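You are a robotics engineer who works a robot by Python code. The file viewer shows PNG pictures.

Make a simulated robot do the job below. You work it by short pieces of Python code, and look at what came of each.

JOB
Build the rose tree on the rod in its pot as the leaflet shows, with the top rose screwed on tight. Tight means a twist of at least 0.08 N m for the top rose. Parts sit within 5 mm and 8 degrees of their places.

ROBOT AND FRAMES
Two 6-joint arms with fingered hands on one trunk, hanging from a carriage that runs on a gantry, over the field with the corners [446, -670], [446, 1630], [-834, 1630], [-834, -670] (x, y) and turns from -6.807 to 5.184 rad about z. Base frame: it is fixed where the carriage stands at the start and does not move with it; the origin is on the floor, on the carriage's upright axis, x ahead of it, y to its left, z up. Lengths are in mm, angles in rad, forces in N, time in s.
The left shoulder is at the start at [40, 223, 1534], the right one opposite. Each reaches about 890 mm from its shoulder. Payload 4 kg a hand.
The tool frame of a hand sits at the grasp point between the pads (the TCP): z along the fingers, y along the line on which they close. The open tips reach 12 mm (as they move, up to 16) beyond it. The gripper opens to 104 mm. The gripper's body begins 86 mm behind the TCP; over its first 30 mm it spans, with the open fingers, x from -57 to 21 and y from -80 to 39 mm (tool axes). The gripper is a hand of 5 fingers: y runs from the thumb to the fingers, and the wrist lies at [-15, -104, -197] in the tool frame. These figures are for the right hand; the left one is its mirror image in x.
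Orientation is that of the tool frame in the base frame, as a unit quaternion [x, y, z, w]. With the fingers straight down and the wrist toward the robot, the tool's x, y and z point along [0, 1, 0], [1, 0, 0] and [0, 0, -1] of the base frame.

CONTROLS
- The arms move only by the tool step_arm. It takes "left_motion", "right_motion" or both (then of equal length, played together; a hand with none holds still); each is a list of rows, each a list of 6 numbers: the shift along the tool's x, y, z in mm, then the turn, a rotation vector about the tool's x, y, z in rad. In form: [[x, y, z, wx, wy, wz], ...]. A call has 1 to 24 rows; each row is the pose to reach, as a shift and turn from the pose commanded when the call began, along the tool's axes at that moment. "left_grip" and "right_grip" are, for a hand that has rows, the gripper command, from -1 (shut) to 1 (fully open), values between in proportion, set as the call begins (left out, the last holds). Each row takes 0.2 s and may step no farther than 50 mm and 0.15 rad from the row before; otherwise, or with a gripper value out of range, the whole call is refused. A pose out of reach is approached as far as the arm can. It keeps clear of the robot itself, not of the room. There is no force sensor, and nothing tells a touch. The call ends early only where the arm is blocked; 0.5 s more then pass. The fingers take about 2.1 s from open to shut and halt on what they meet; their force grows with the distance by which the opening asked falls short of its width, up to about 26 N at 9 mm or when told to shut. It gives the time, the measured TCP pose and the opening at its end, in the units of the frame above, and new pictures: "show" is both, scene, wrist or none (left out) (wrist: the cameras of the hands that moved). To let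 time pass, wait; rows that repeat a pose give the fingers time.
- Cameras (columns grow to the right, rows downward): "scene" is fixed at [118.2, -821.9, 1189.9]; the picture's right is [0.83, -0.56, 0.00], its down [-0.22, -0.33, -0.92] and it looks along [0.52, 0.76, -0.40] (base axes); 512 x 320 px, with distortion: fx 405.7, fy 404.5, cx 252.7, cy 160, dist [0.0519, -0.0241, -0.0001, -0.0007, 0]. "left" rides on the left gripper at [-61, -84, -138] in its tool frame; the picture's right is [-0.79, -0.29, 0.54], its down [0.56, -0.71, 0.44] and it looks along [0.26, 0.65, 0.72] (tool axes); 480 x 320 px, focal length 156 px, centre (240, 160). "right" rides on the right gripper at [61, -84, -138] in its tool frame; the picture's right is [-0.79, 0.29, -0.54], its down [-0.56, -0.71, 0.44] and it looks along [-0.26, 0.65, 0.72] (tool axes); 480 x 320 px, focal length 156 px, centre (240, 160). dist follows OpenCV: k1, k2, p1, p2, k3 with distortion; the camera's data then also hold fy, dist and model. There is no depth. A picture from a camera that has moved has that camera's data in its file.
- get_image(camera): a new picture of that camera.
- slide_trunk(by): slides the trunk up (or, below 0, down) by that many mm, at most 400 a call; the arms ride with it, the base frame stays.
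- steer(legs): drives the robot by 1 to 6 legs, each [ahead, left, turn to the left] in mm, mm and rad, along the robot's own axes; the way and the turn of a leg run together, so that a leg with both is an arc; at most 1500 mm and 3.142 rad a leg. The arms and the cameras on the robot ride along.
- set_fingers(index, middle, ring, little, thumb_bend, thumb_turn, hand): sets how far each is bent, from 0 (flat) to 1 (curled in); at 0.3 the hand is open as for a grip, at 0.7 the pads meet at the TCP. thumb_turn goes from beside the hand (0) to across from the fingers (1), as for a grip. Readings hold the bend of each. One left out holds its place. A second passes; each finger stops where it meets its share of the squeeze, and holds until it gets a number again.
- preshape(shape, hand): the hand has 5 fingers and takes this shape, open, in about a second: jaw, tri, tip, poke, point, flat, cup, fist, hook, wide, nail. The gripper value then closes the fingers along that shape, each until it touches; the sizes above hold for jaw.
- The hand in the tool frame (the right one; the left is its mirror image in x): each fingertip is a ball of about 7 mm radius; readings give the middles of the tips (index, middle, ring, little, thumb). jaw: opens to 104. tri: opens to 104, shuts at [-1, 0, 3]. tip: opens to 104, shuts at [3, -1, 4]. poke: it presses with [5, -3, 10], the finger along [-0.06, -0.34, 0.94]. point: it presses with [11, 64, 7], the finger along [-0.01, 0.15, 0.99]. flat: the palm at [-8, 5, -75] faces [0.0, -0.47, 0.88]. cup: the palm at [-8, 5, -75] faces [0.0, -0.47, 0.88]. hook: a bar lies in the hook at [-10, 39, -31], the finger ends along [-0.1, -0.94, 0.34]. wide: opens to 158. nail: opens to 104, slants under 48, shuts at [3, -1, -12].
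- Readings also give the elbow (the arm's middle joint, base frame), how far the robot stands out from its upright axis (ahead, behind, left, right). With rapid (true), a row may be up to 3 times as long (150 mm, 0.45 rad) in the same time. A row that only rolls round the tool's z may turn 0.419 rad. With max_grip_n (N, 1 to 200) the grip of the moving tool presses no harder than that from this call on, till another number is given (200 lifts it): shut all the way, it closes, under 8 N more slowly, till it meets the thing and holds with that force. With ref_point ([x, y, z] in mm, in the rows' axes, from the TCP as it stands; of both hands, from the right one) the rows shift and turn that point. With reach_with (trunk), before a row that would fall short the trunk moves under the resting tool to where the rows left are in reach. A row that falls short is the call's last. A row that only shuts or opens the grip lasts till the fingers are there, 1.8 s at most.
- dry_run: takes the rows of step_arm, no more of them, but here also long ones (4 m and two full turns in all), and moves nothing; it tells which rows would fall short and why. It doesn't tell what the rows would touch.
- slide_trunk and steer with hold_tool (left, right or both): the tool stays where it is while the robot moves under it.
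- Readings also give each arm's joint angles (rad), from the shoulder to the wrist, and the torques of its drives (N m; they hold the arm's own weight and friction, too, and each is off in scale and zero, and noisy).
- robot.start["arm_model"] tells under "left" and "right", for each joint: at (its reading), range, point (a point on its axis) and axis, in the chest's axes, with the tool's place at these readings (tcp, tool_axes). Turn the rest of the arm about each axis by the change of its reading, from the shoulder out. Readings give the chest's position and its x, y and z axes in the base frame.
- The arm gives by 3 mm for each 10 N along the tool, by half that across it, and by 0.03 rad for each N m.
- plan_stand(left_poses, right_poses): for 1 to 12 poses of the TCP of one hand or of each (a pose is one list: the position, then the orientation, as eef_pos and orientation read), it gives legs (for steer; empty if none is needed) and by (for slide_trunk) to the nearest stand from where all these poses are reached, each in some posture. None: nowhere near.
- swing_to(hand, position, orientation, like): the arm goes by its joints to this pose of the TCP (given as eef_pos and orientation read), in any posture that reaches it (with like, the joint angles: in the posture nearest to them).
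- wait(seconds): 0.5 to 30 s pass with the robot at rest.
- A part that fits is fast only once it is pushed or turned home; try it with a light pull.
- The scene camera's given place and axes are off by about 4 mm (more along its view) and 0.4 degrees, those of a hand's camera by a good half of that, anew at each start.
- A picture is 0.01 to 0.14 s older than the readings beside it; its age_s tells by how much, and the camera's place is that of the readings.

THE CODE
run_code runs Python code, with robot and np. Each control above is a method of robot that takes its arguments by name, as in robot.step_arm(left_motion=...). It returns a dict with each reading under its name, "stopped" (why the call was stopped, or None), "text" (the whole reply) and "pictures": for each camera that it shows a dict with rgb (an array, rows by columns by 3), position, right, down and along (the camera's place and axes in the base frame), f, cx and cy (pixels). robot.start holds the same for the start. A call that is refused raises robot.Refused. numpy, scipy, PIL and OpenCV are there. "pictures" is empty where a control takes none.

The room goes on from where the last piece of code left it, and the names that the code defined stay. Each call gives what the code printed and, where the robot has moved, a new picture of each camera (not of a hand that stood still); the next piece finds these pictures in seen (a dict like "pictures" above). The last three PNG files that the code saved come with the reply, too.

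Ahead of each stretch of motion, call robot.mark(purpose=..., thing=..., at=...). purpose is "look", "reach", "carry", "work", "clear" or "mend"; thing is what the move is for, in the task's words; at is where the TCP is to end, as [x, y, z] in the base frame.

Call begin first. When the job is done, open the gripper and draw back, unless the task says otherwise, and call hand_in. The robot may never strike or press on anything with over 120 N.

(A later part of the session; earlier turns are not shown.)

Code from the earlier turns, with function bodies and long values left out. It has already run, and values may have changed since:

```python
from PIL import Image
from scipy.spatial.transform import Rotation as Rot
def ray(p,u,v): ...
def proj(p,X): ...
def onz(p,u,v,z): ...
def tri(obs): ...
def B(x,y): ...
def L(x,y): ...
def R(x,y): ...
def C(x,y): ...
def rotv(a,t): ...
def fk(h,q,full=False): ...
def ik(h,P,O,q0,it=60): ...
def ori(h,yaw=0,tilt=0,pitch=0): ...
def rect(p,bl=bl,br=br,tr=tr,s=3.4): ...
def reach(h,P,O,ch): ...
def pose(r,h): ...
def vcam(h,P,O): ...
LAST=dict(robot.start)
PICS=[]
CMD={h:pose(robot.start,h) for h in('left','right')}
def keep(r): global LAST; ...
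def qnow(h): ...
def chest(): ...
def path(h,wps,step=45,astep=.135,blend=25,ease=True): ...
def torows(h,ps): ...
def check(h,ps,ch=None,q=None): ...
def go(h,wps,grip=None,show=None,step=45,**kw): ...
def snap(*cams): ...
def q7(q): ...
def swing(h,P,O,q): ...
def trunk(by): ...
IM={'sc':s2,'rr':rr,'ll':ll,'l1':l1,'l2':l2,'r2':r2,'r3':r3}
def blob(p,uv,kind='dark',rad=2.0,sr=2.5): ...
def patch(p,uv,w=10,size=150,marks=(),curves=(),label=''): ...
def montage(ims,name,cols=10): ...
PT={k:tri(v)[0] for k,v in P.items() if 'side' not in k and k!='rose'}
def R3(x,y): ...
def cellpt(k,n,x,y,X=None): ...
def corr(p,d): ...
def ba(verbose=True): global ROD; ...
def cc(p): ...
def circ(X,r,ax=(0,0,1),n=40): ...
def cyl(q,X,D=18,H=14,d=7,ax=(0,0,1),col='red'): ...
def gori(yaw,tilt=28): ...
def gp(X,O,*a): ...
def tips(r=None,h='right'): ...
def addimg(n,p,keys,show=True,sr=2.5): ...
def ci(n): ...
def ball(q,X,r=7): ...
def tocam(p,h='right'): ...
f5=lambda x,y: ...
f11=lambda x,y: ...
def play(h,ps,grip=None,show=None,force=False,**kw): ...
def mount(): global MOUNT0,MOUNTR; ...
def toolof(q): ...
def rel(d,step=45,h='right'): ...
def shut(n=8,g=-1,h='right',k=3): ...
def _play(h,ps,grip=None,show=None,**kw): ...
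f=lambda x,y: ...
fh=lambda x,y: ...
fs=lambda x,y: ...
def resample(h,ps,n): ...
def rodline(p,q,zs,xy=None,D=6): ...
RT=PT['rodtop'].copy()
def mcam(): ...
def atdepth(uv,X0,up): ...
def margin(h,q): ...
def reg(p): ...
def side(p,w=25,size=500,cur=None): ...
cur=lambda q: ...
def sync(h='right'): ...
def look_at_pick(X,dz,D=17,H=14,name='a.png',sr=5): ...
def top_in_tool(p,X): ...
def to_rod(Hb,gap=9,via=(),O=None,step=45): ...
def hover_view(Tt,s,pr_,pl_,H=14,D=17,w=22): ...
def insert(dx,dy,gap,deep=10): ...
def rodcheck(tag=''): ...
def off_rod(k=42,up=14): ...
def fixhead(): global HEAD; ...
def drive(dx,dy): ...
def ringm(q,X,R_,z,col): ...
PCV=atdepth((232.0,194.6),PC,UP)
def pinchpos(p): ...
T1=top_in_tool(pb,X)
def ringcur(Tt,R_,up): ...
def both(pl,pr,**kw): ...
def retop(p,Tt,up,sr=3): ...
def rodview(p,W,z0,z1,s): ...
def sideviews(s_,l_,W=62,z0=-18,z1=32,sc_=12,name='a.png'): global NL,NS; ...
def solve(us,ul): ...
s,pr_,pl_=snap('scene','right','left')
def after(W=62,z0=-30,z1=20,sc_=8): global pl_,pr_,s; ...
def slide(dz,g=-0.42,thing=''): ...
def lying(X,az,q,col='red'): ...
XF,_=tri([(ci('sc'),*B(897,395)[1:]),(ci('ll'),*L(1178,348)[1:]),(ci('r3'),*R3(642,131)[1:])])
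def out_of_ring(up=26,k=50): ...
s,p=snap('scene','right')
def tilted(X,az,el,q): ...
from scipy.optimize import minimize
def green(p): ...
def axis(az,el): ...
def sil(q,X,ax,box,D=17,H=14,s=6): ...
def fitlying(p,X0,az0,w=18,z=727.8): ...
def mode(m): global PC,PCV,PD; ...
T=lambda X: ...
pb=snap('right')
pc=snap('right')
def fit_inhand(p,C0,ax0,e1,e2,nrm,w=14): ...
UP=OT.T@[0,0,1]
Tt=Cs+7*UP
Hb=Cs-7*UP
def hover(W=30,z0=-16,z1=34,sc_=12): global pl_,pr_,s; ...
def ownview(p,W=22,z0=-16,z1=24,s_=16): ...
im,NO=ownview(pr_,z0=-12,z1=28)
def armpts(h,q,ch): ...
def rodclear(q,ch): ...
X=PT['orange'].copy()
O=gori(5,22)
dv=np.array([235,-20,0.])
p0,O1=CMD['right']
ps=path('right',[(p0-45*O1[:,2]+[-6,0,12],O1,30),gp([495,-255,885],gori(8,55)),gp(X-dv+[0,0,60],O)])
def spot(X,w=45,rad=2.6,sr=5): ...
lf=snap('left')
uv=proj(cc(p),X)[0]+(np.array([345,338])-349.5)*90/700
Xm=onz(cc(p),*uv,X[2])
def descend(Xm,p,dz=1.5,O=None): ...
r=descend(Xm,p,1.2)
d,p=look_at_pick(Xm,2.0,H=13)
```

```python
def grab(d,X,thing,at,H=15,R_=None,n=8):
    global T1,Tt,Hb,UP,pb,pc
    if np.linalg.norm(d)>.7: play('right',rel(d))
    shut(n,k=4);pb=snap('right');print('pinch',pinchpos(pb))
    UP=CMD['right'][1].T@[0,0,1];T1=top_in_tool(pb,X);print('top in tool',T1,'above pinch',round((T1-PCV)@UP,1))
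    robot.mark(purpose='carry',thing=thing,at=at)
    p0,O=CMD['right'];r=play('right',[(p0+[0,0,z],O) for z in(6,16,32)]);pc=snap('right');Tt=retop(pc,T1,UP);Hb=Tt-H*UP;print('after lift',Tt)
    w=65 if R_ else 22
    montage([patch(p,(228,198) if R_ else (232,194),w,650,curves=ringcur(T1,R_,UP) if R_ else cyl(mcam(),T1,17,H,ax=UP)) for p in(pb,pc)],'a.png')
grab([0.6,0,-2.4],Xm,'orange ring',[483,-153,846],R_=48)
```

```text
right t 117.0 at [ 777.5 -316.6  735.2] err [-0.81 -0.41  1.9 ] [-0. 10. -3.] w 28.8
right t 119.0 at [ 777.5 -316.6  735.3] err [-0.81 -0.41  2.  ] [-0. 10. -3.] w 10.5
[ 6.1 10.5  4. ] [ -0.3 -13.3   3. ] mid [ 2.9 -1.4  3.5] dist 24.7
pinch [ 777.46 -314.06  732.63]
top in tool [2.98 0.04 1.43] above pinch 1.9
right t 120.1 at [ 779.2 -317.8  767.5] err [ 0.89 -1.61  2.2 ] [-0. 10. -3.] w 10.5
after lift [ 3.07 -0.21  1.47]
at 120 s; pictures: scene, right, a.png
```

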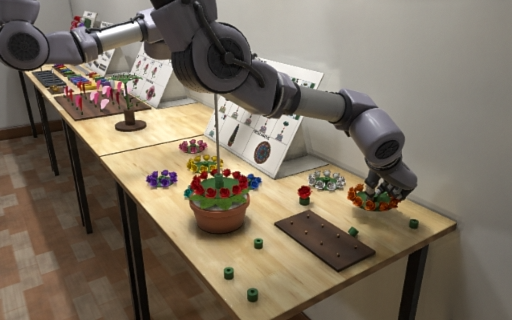

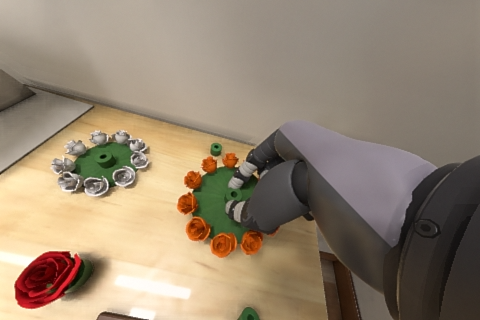

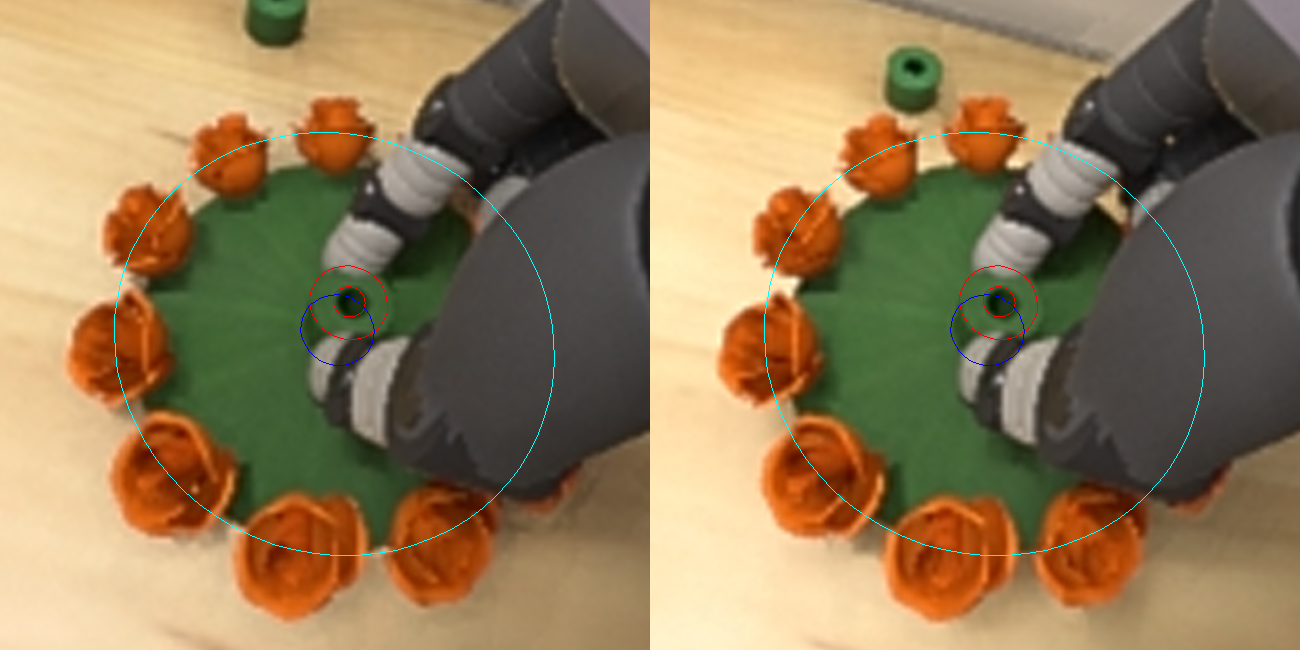

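```python
drive(-chest()[0],-chest()[1])
OT=gori(35,22);RB=np.array([2.,2.,0])
def to_rod(Hb,gap=9,via=(),O=None,step=45,side=(4,-35)):
    O=OT if O is None else O;tg=RT+RB+[0,0,gap]-O@Hb
    return path('right',list(via)+[(tg+[*side,14],O,step),(tg+[0,0,10],O,20),(tg,O,10)])
ps=to_rod(Hb,gap=9,via=[gp([535,-285,900],gori(18,22),40),gp([505,-255,1055],gori(32,22),42)]);print(len(ps),check('right',ps))
r=play('right',ps)
def hover(W=30,z0=-16,z1=34,sc_=12,own=False):
    global s,pr_,pl_,NO
    s,pr_,pl_=snap('scene','right','left')
    Pe,Oe=toolof(cc(pr_));print('own',Pe+Oe@Hb-RT);Pp,Oo=pose(LAST,'right');print('reading',Pp+Oo@Hb-RT)
    sideviews(s,pl_,W,z0,z1,sc_)
    if own: im,NO=ownview(pr_);im.save('b.png')
hover(62,-14,34,12)
```

```text
steer 122.0 [5.7, -2.3, 0.002] [3.8, 0.2, 1408.1] -0.0039 [551.2, -300.4, 767.5]
12 (0.22, 0.22, array([ 0.24, -0.02,  2.06,  0.5 , -1.76, -0.01]))
right t 125.5 at [ 491.7 -154.2 1064. ] err [ 4.81 -0.14  1.26] [ 5. 13. -0.] w 10.4
own [4.5  0.27 9.87]
reading [ 6.61  1.93 10.3 ]
centre px 744 px/mm 12 tip row 408
at 125 s; pictures: scene, right, left, a.png
```

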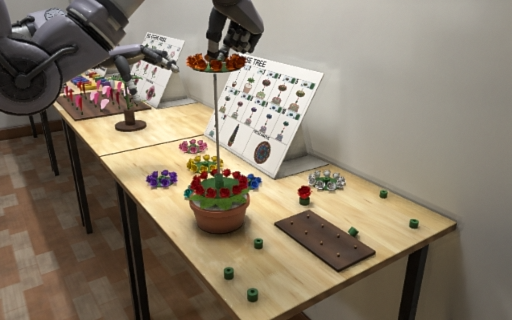

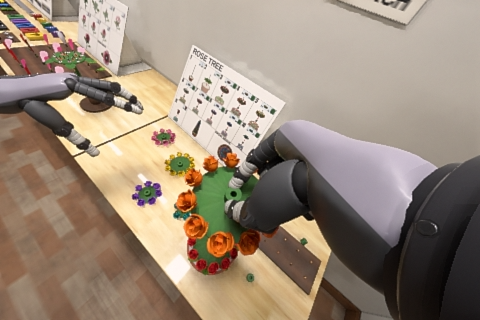

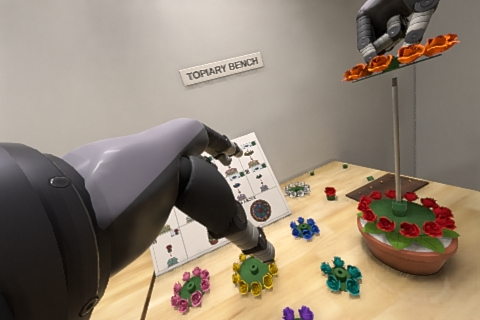

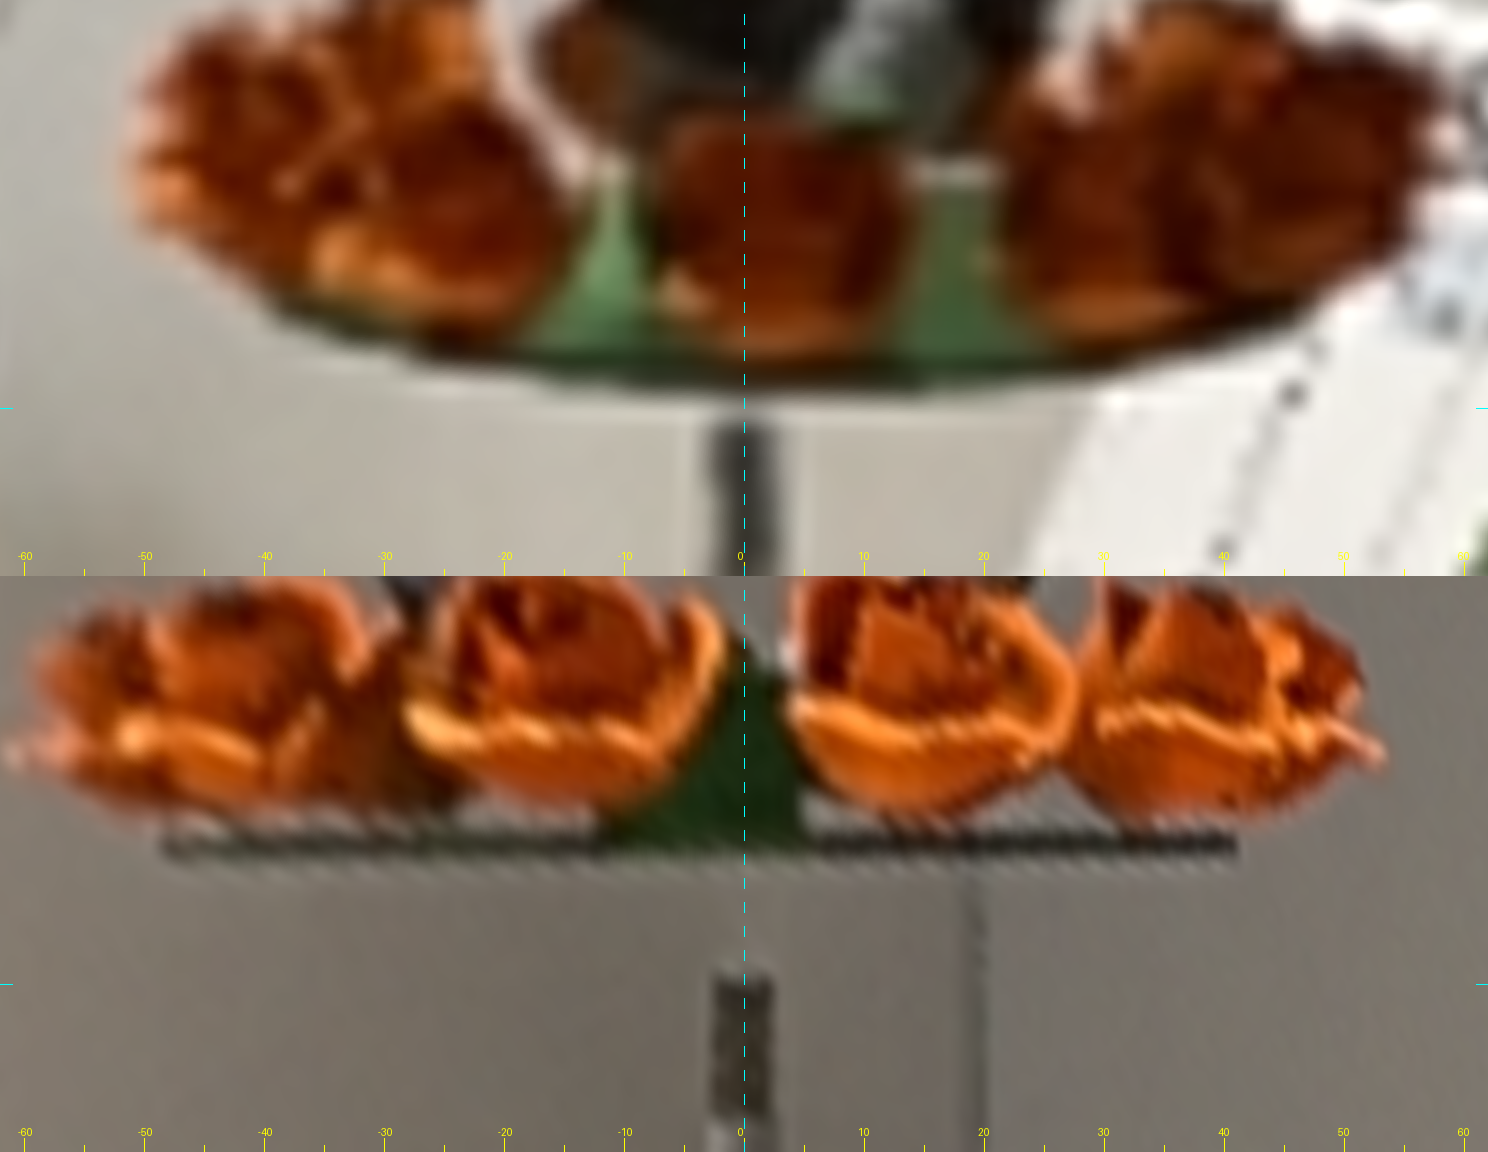

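```python
RB=np.array([-1.5,1.5,0]);e=solve(3.6,-3.6);print(e)
p0,O=CMD['right'];r=play('right',[(p0+[-e[0],-e[1],-2],O),(p0+[-e[0],-e[1],-6],O)])
hover(62,-14,34,12)
```

```text
[4.14 0.07]
right t 126.2 at [ 485.8 -154.1 1057.3] err [3.06 0.03 0.56] [ 5. 13. -0.] w 10.4
own [1.4  2.45 4.44]
reading [0.71 2.03 3.6 ]
centre px 744 px/mm 12 tip row 408
at 126 s; pictures: scene, right, a.png
```

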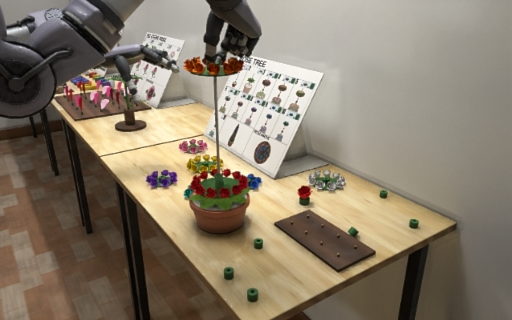

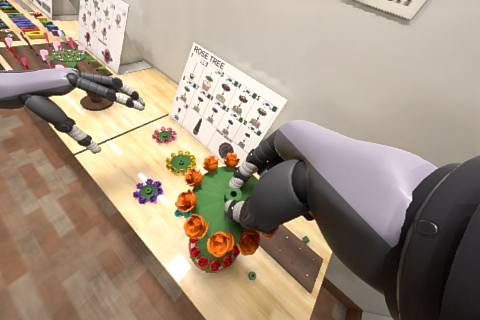

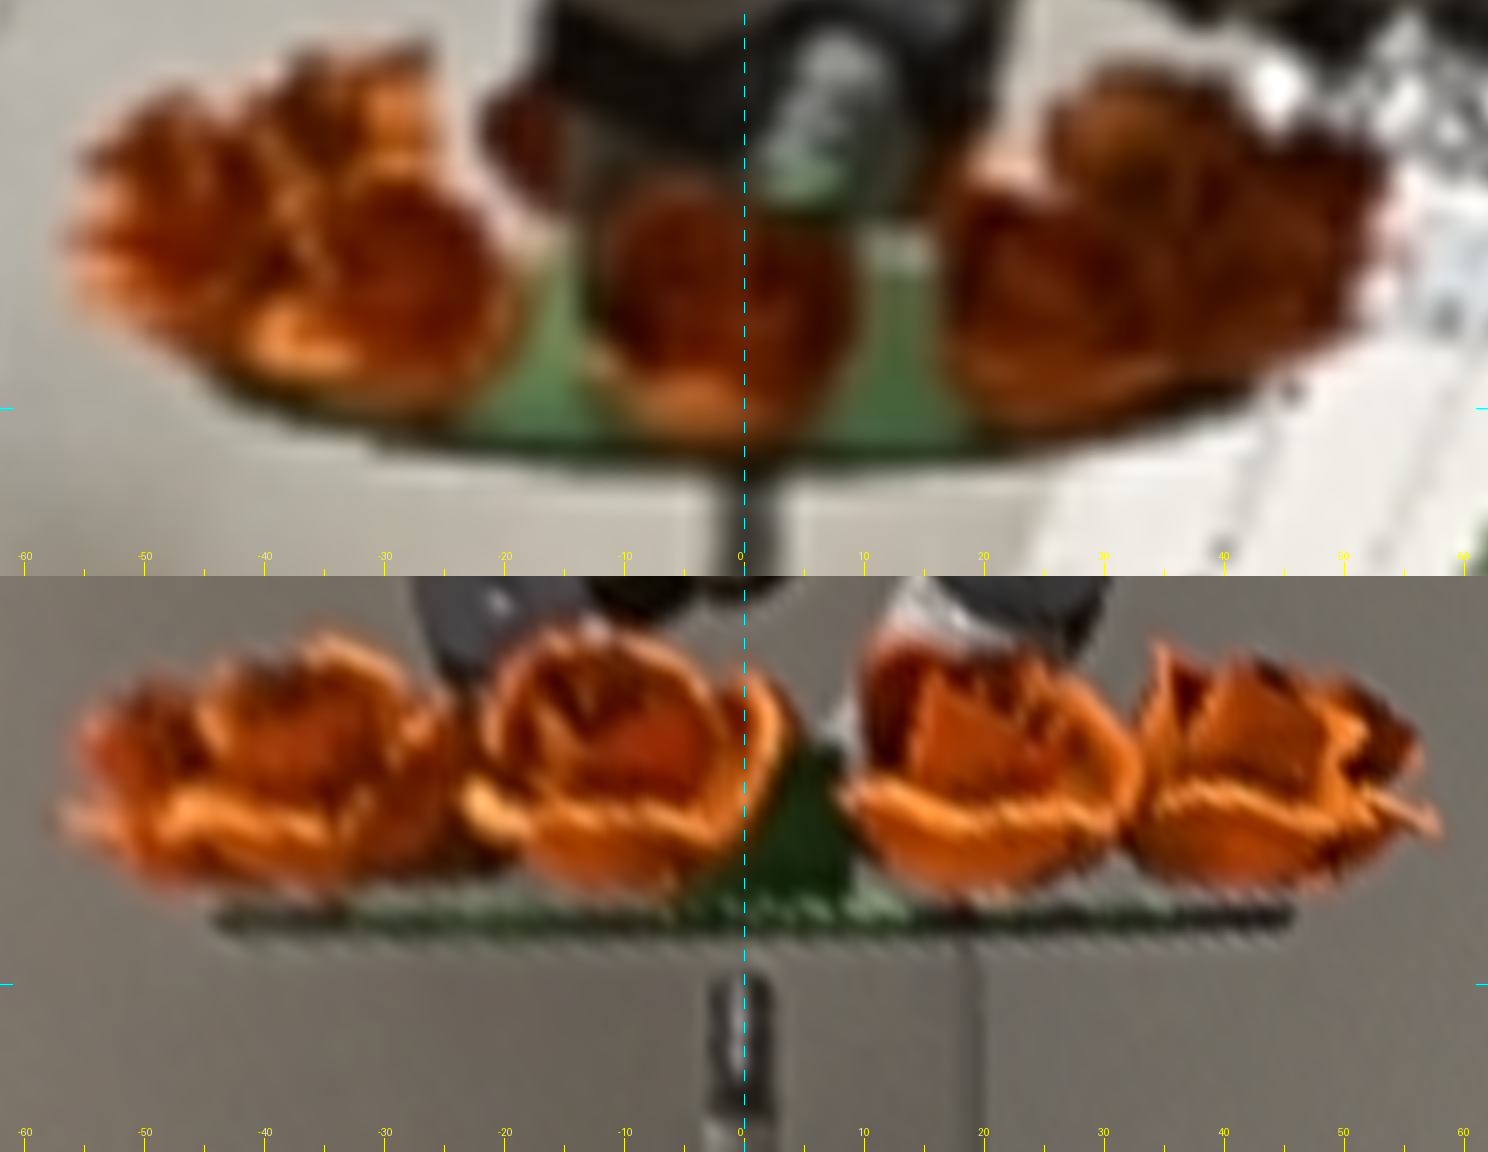

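```python
e=solve(-1.3,1.0);print(e)
insert(-e[0]*.85,-e[1],3.2,12);after()
```

```text
[-1.33  0.28]
right t 127.4 at [ 485.2 -155.2 1042.4] err [ 1.33 -0.79  0.86] [ 5. 13. -0.] w 10.4
[10.87, -0.37, -0.11, 6.68, -0.18, 0.57, -0.01]
centre px 496 px/mm 8 tip row 160
at 127 s; pictures: scene, right, a.png, b.png
```

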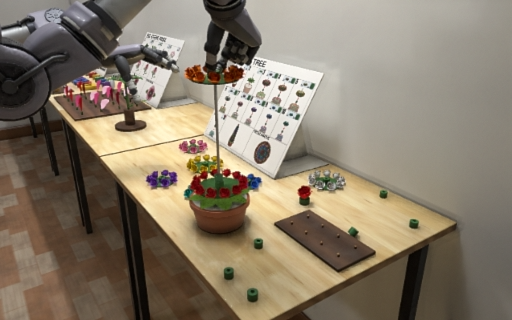

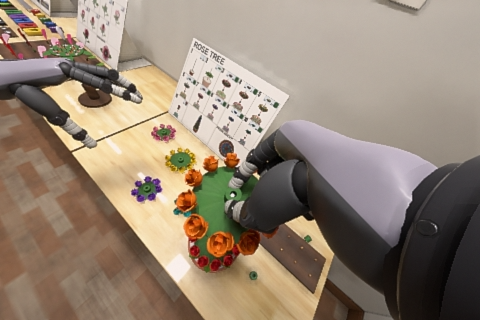

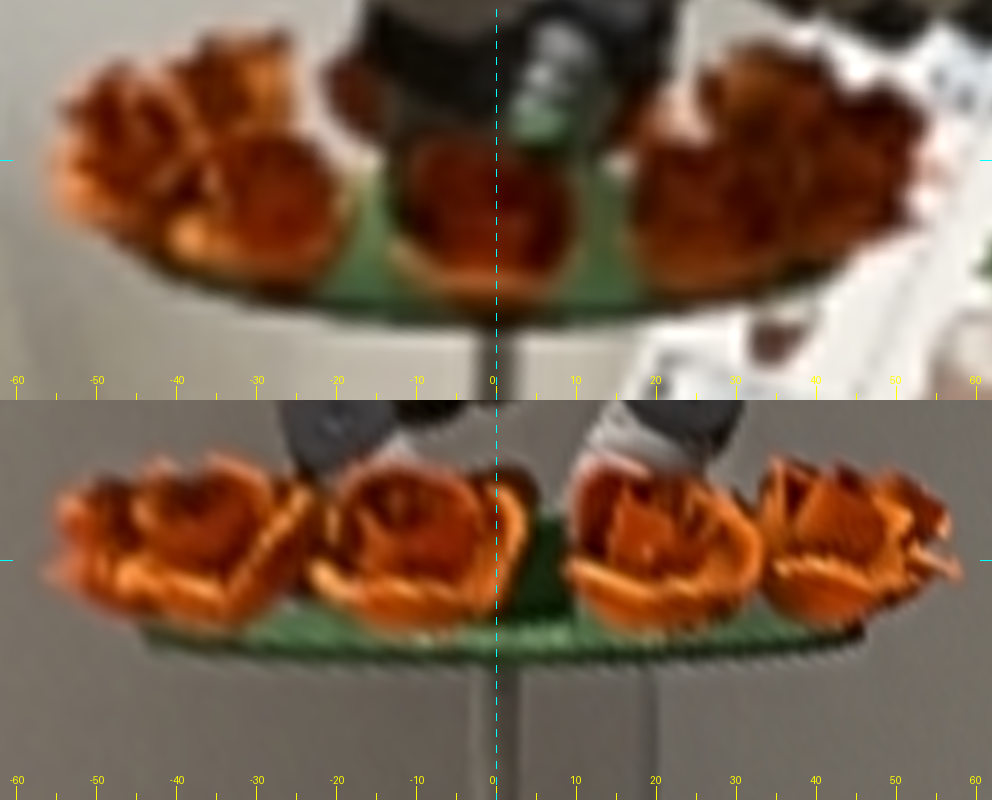

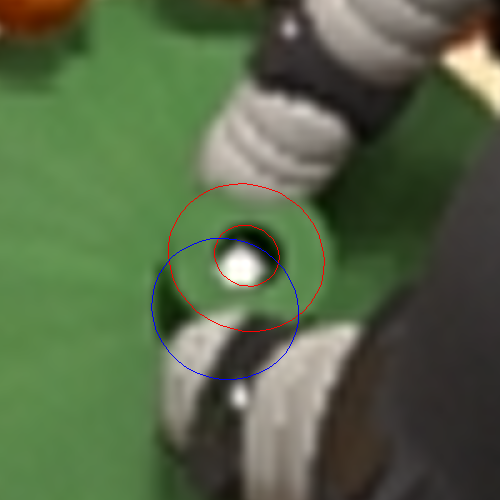

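```python
slide(195,thing='orange ring')
pF=[x for x in PICS if x['cam']=='right' and x['rd'] and abs(x['rd']['time']-115.3)<.05][0]
pF2=[x for x in PICS if x['cam']=='right' and x['rd'] and abs(x['rd']['time']-95.6)<.05][0]
views=[(IM[n],ci(n)) for n in('sc','ll','r5','r6','r4','r13')]+[(pF,cc(pF)),(pF2,cc(pF2))]
data=[]
for p_,q in views:
    u=proj(q,XF)[0].astype(int);w=13 if p_ is pF else 8;box=np.array([u[0]-w,u[1]-w,u[0]+w,min(320,u[1]+w)]);data.append((q,box,green(p_)[box[1]:box[3],box[0]:box[2]]))
f=lambda x:sum(((sil(q,x[:3],axis(x[3],x[4]),box)-G)**2).sum()*(.3 if box[2]-box[0]>20 else 1) for q,box,G in data)
best=None
for az,el in((0,45),(-30,45),(30,45),(-70,10)):
    x0=np.r_[XF,az,el];rs=minimize(f,x0,method='Nelder-Mead',options=dict(initial_simplex=np.vstack([x0,x0+np.diag([2,2,2,15,15.])]),xatol=.1));print(rs.x,rs.fun)
    if best is None or rs.fun<best.fun: best=rs
XF=best.x[:3];aF=axis(*best.x[3:])
montage([patch(p_,proj(q,XF)[0],16 if p_ is pF else 9,375,curves=cyl(q,XF+7*aF,17,14,ax=aF)) for p_,q in views],'b.png',4)
print([onz(ci('r5'),u,v,724).round(1) for u,v in((98,125),(221,111),(216,82),(108,87))])
```

```text
right t 129.3 at [ 486.3 -154.6  847.8] err [ 2.43 -0.19  1.26] [ 2. 11. -5.] w 9.0
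moved [   1.1    0.6 -194.6] [9.91, -0.31, -0.08, 7.48, -0.21, 0.47, 0.01]
right t 130.8 at [ 486.  -154.5  847.8] err [ 2.13 -0.09  1.26] [ 4. 10. -5.] w 28.0
rod [2.45, -0.4] [0.3, 0.15]
[ 678.43 -353.21  730.18   -4.34   60.58] 101.67365474635821
[ 678.54 -353.14  730.04   -7.65   60.38] 101.77607984876289
[ 678.24 -353.09  730.31   -3.1    61.17] 101.78999225092608
[ 678.65 -353.29  730.02  -83.29   19.98] 138.4755225625705
[array([ 567.9, -233.2,  724. ]), array([ 569.2, -417. ,  724. ]), array([ 666.9, -430.4,  724. ]), array([ 671.2, -232.9,  724. ])]
at 131 s; pictures: scene, right, a.png, b.png
```

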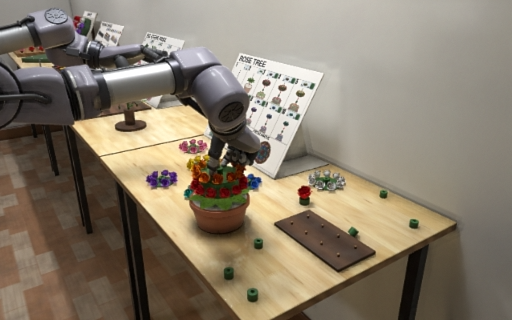

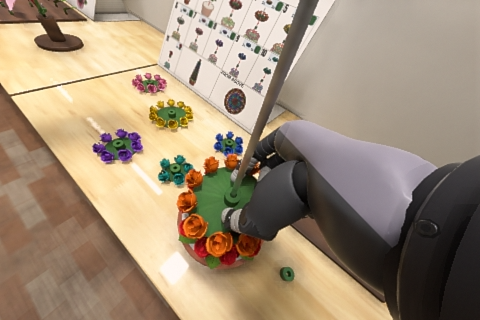

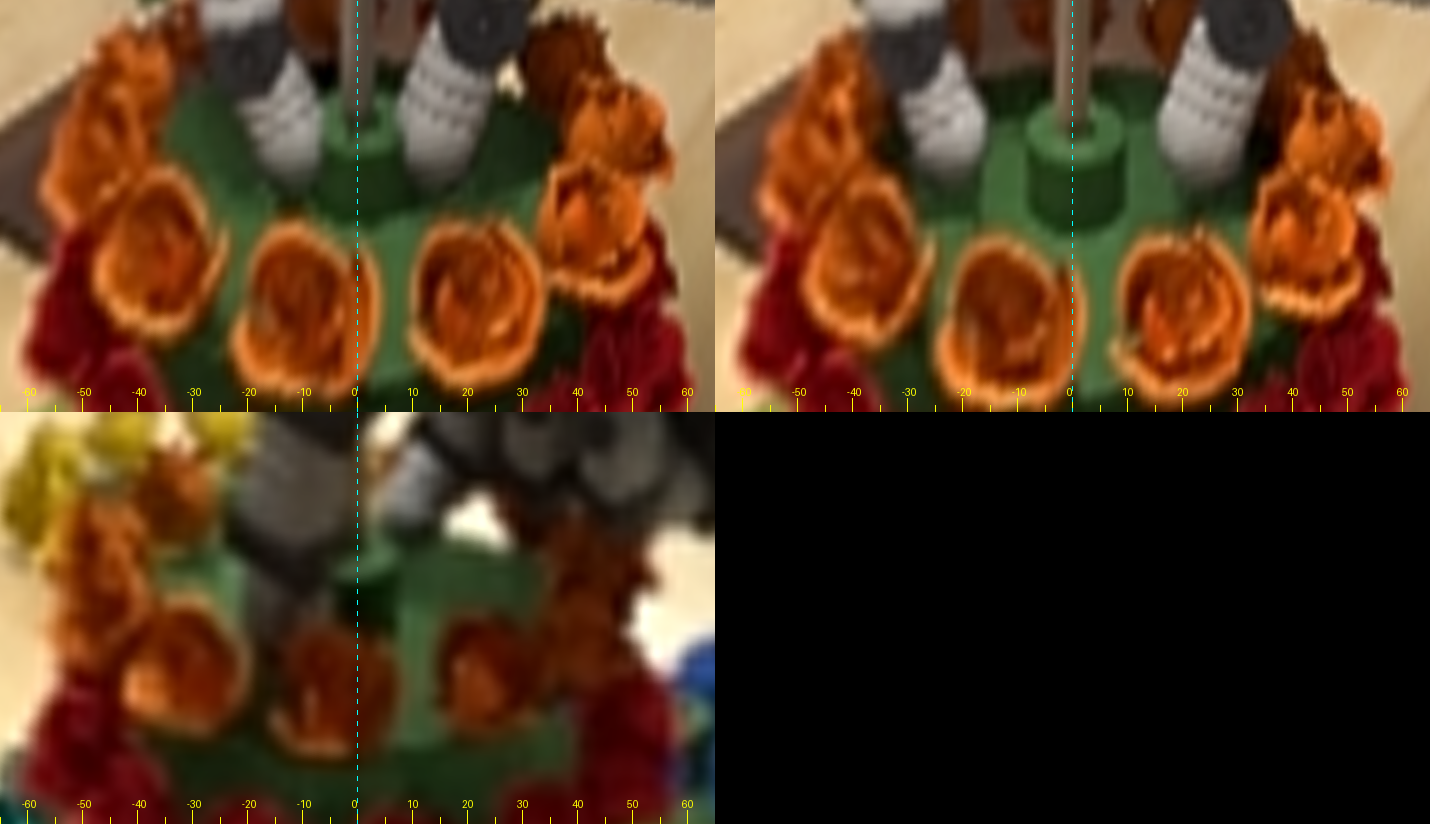

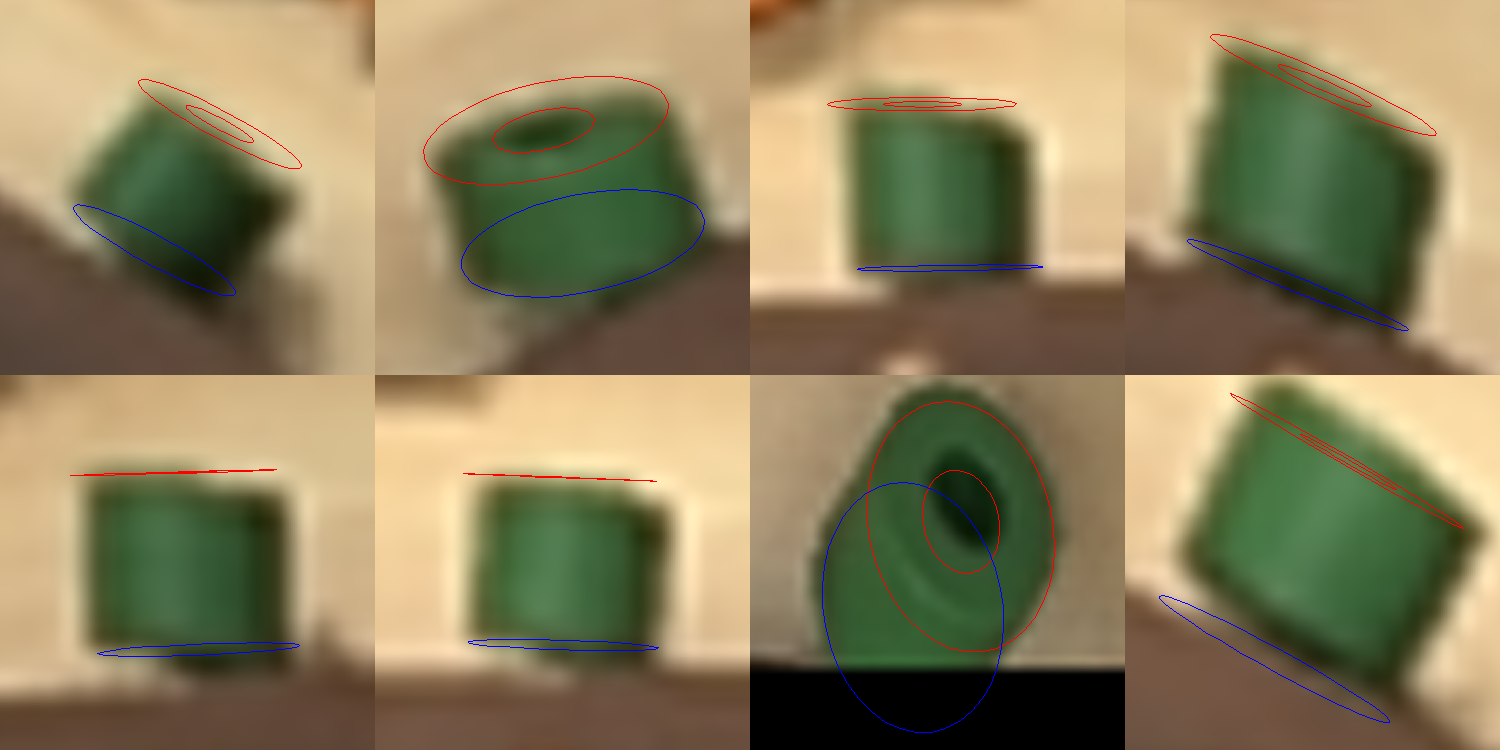

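```python
aF=axis(-8,57)
for yaw in(-98,-85,-70):
    res=[]
    for cx in(100,130,160,190,220):
        for cy in(-160,-120,-80,-40,0):
            O=gori(yaw,-10);ch=np.array([cx,cy,1409.]);P_=gp(XF+2.5*aF,O)[0]
            q,e=ik('right',P_-ch,O,[.2,.1,1.,-1.3,-1.,2.2],40);m_=margin('right',q) if e<1 else -1
            if m_>.12: res.append((cx,cy,round(float(m_),2),round(float(rodclear(q,ch))),q.round(1).tolist()))
    print(yaw,O.T@aF,res[:8])
```

```text
-98 [ 0.4  -0.03 -0.92] []
-85 [ 0.41  0.09 -0.91] []
-70 [ 0.39  0.23 -0.89] [(220, -40, 0.16, 78, [0.4, -0.1, 0.5, -1.0, -1.2, 2.0]), (220, 0, 0.25, 64, [0.4, -0.0, 0.5, -0.9, -1.2, 1.9])]
at 131 s; pictures: none, as the robot has not moved
```

```python
def reachH(P_,O,c,hd,seeds):
    Rz=Rot.from_euler('z',hd).as_matrix();ch=np.r_[c,1409.];best=(-1,None,0)
    for sd in seeds:
        q,e=ik('right',Rz.T@(P_-ch),Rz.T@O,sd,40)
        if e<1 and margin('right',q)>best[0]:
            pts=fk('right',q,True)[2]@Rz.T+ch;seg=np.vstack([np.linspace(pts[1],pts[2],10),np.linspace(pts[2],pts[4],10)]);z=np.clip(seg[:,2],780,RT[2])
            best=(margin('right',q),q,np.sqrt(((seg[:,:2]-RT[:2])**2).sum(1)+(seg[:,2]-z)**2).min())
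    return best
for yaw,tp,sd in((82,33,[.2,.2,1.,1.,-1.4,-1.5]),(65,33,[.2,.2,1.,1.,-1.4,-1.5]),(-98,-10,[.2,.1,1.,-1.3,-1.,2.2]),(-85,-10,[.2,.1,1.,-1.3,-1.,2.2])):
    res=[];O=gori(yaw,tp);P_=gp(XF+2.5*aF,O)[0]
    for hd in(0,):
        for cx in range(200,361,40):
            for cy in range(-280,41,40):
                m_,q,cl=reachH(P_,O,np.array([cx,cy]),hd,[sd])
                if m_>.15: res.append((cx,cy,round(float(m_),2),round(float(cl))))
    print(yaw,tp,O.T@aF,res[:14])
```

```text
82 33 [-0.    0.06 -1.  ] [(320, -280, 0.16, 320), (320, -240, 0.29, 303), (320, -200, 0.43, 288), (320, -160, 0.4, 274), (320, -120, 0.19, 269), (360, -240, 0.28, 296), (360, -200, 0.43, 282), (360, -160, 0.48, 268), (360, -120, 0.47, 255), (360, -80, 0.47, 242), (360, -40, 0.29, 237)]
65 33 [ 0.05  0.21 -0.98] [(280, -280, 0.23, 329), (280, -240, 0.37, 314), (280, -200, 0.48, 298), (280, -160, 0.39, 284), (320, -280, 0.21, 324), (320, -240, 0.36, 310), (320, -200, 0.51, 296), (320, -160, 0.65, 282), (320, -120, 0.63, 266), (320, -80, 0.48, 251), (360, -280, 0.19, 321), (360, -240, 0.36, 309), (360, -200, 0.52, 297), (360, -160, 0.64, 285)]
-98 -10 [ 0.4  -0.03 -0.92] [(280, -40, 0.16, 90), (280, 0, 0.29, 77), (280, 40, 0.27, 68), (320, 0, 0.28, 63), (320, 40, 0.41, 51), (360, 0, 0.27, 58), (360, 40, 0.42, 45)]
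-85 -10 [ 0.41  0.09 -0.91] [(280, 0, 0.26, 61), (280, 40, 0.4, 49), (320, 0, 0.25, 57), (320, 40, 0.4, 45), (360, 0, 0.25, 55), (360, 40, 0.4, 45)]
at 131 s; pictures: none, as the robot has not moved
```

```python
def pick_near(X,yaw,thing,via=(),dz=1.5,g=-0.44,tilt=22):
    sync();O=gori(yaw,tilt)
    robot.mark(purpose='reach',thing=thing,at=[float(x) for x in X])
    T=lambda Y,st:(np.array(Y)-O@PCV,O,st)
    ps=path('right',list(via)+[T(X+[0,0,50],42),T(X+[0,0,20],24),T(X-[0,0,dz],10)])
    r=play('right',ps,grip=g,max_grip_n=20);print(r['right_joint torques'])
X=PT['spB'].copy();sync()
pick_near(X,10,'spacer 3',via=out_of_ring()+[gp([505,-262,860],gori(20,22),40)],dz=1.0)
d,p=look_at_pick(X,2.3)
```

```text
right t 133.3 at [ 496.9 -281.4  734.1] err [-1.33 -0.95 -0.44] [-2. 11.  3.] w 27.7
[10.5, 3.98, 0.22, 6.22, -0.39, 0.47, 0.01]
top [ 497.69 -275.94  733.38] pinch [ 496.24 -277.31  731.83] shift [ 1.45  1.37 -0.75] along 1.67 left 1.1
at 133 s; pictures: scene, right, a.png
```

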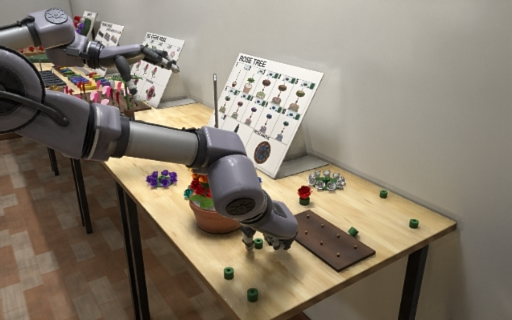

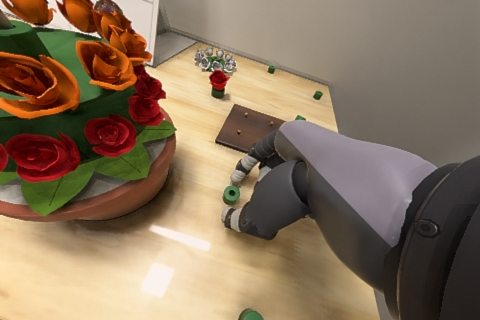

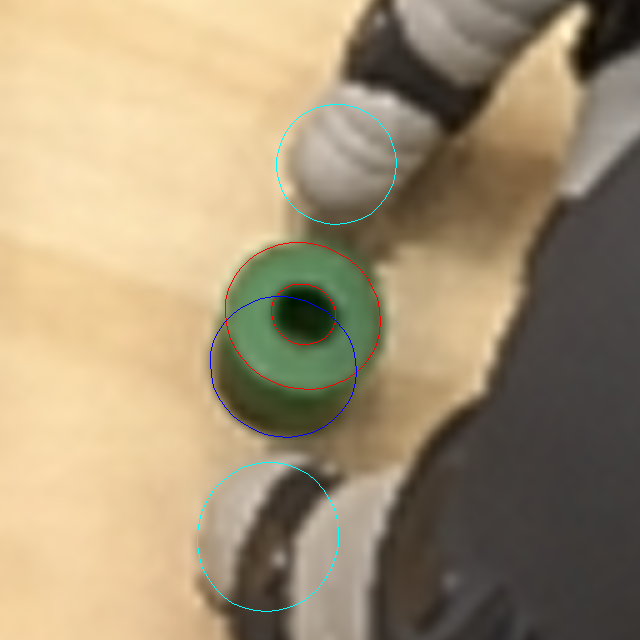

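```python
def held():
    t=np.array(LAST['right_fingertips']);dd=np.linalg.norm(t[0]-t[4]);print('tips apart',dd.round(1));assert dd>21.5
def grab2(d,X,thing,at,H=14,n=8):
    global T1,Tt,Hb,UP,pb
    if np.linalg.norm(d)>.7: play('right',rel(d))
    shut(n,k=4);pb=snap('right');print('pinch',pinchpos(pb));held()
    UP=CMD['right'][1].T@[0,0,1];T1=top_in_tool(pb,X);Tt=T1;Hb=Tt-H*UP;print('top in tool',T1,'above pinch',round((T1-PCV)@UP,1))
    robot.mark(purpose='carry',thing=thing,at=at);sync();p0,O=CMD['right'];return [(p0+[0,0,8],O,8),(p0+[0,0,30],O,22)]
via=grab2([1.3,1.3,-1.0],X,'spacer 3',[483,-153,860])
ps=to_rod(Hb,gap=7,via=via+[gp([500,-265,900],gori(22,22)),gp([492,-225,1045],OT)]);print(len(ps));r=play('right',ps);held()
hover(own=False);Tt=retop(pr_,T1,UP);print(Tt);patch(pr_,(232,194),22,500,curves=cyl(mcam(),T1,17,14,ax=UP)).save('b.png')
```

```text
right t 134.0 at [ 498.6 -281.   733.6] err [-0.93 -1.85  0.06] [-3. 10.  2.] w 27.7
right t 135.9 at [ 498.7 -281.   733.6] err [-0.83 -1.85  0.06] [-3. 10.  2.] w 13.7
[ 6.4 10.7  3.2] [ -1.1 -15.1   1.8] mid [ 2.65 -2.2   2.5 ] dist 26.9
pinch [ 498.46 -278.05  731.22]
tips apart 26.9
top in tool [ 3.38 -1.26  1.37] above pinch 2.2
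13
right t 139.0 at [ 483.8 -154.  1059. ] err [-0.65  0.4  -0.51] [ 1.  9. -2.] w 13.7
tips apart 25.8
own [-3.2   2.21  5.27]
reading [-2.27  1.92  6.52]
centre px 360 px/mm 12 tip row 408
[ 3.9  -0.25  1.56]
at 139 s; pictures: scene, right, a.png, b.png
```

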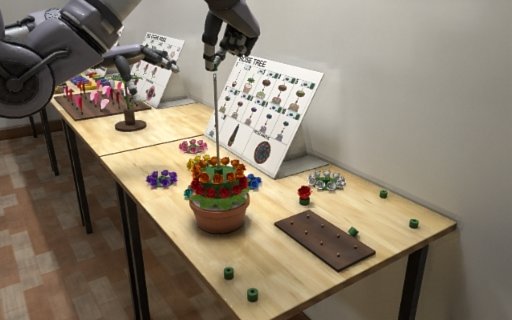

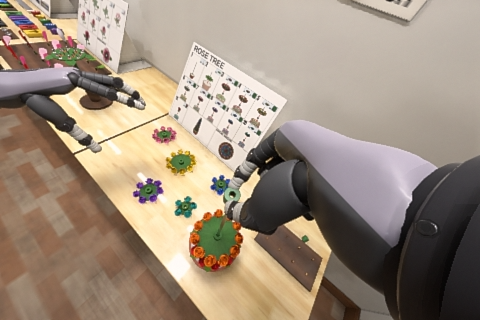

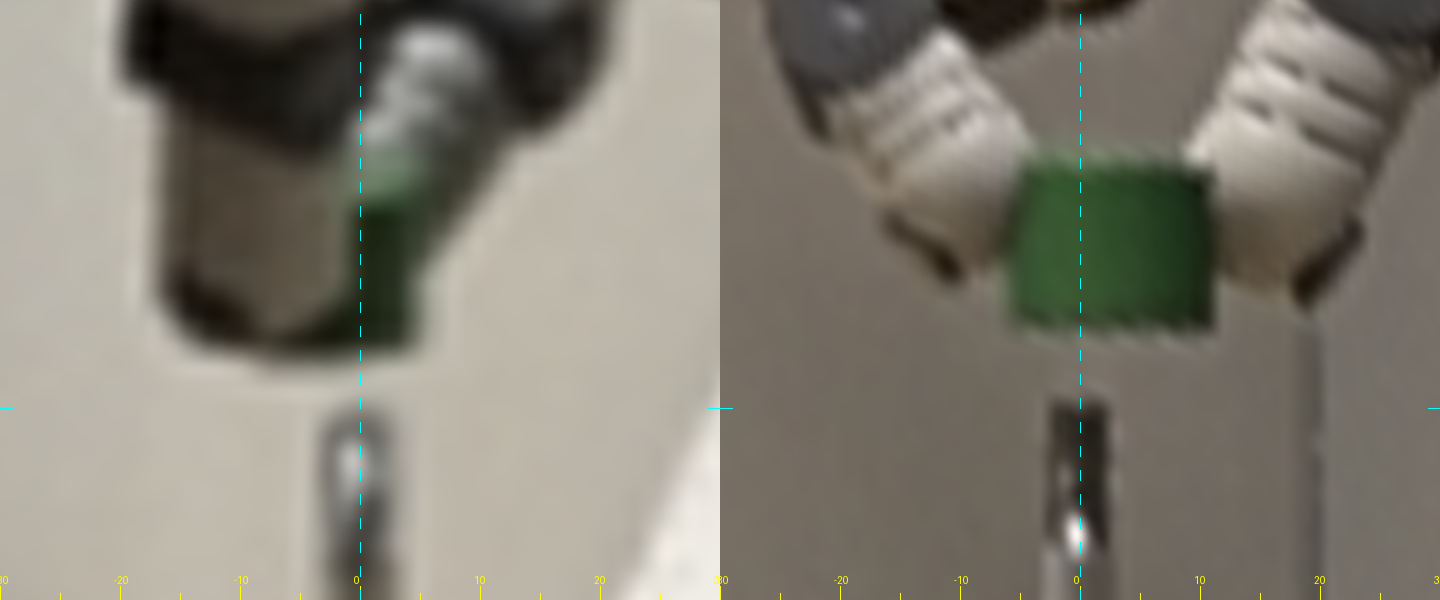

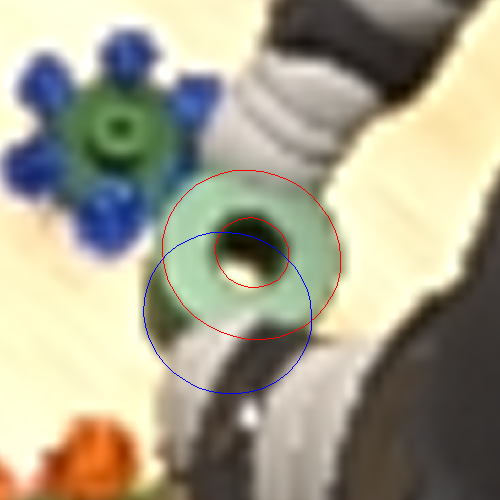

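```python
def nudge(us,ul,dz,W=30):
    e=solve(us,ul);print(e);p0,O=CMD['right'];play('right',[(p0+[-e[0],-e[1],-dz*.4],O),(p0+[-e[0],-e[1],-dz],O)]);hover(W,-14,34,12)
nudge(-3.5,2.7,2.5)
```

```text
[-3.58  0.75]
right t 139.6 at [ 486.5 -154.4 1056.9] err [-1.53  0.75 -0.11] [ 1.  9. -2.] w 13.7
own [ 2.23 -0.03  3.74]
reading [0.43 1.52 4.42]
centre px 360 px/mm 12 tip row 408
at 140 s; pictures: scene, right, a.png
```

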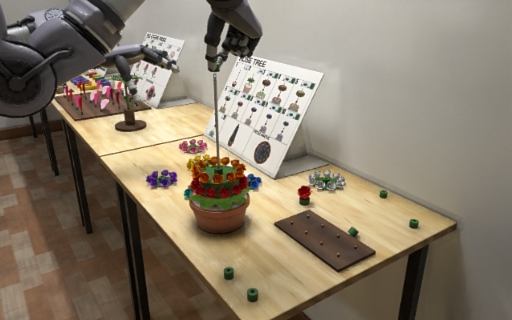

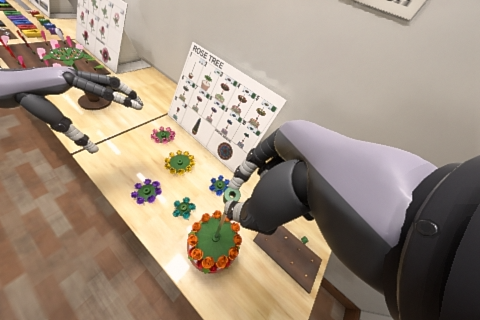

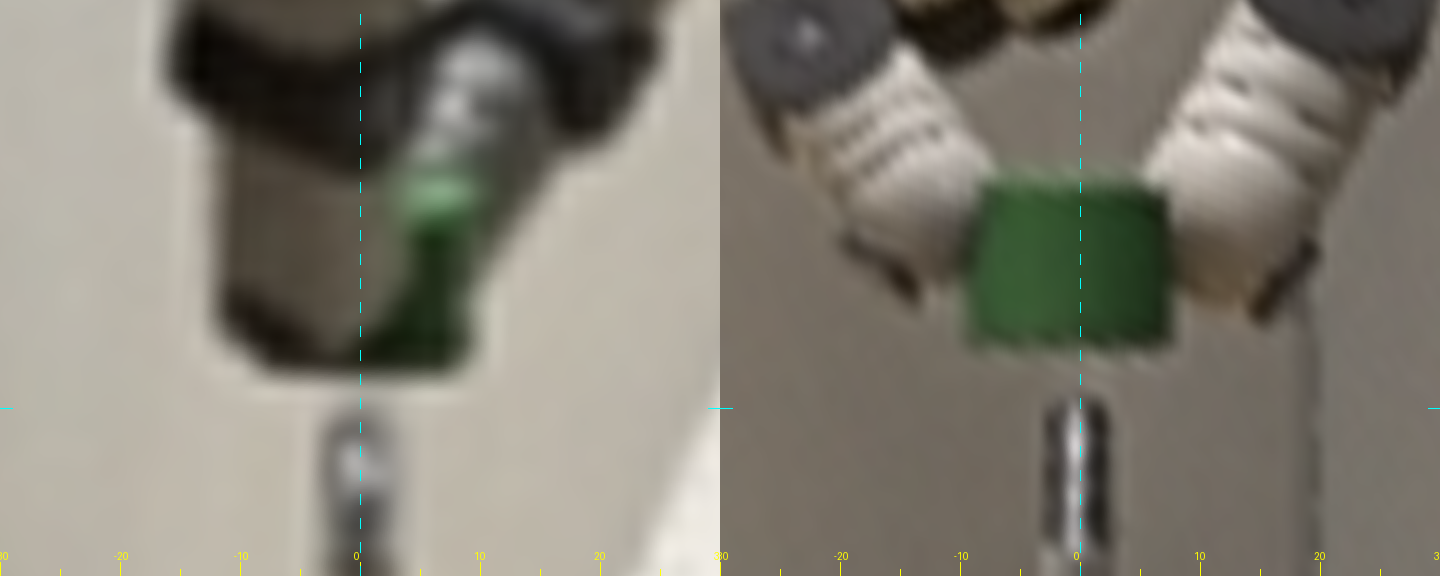

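```python
insert(-.7,0,4,12);after(30,-30,20,10)
```

```text
right t 140.9 at [ 486.6 -155.5 1039.2] err [-0.73 -0.35 -1.81] [1. 8. 0.] w 13.7
[10.9, 0.29, 0.3, 6.86, -0.04, 0.62, 0.02]
centre px 300 px/mm 10 tip row 200
at 141 s; pictures: scene, right, a.png, b.png
```

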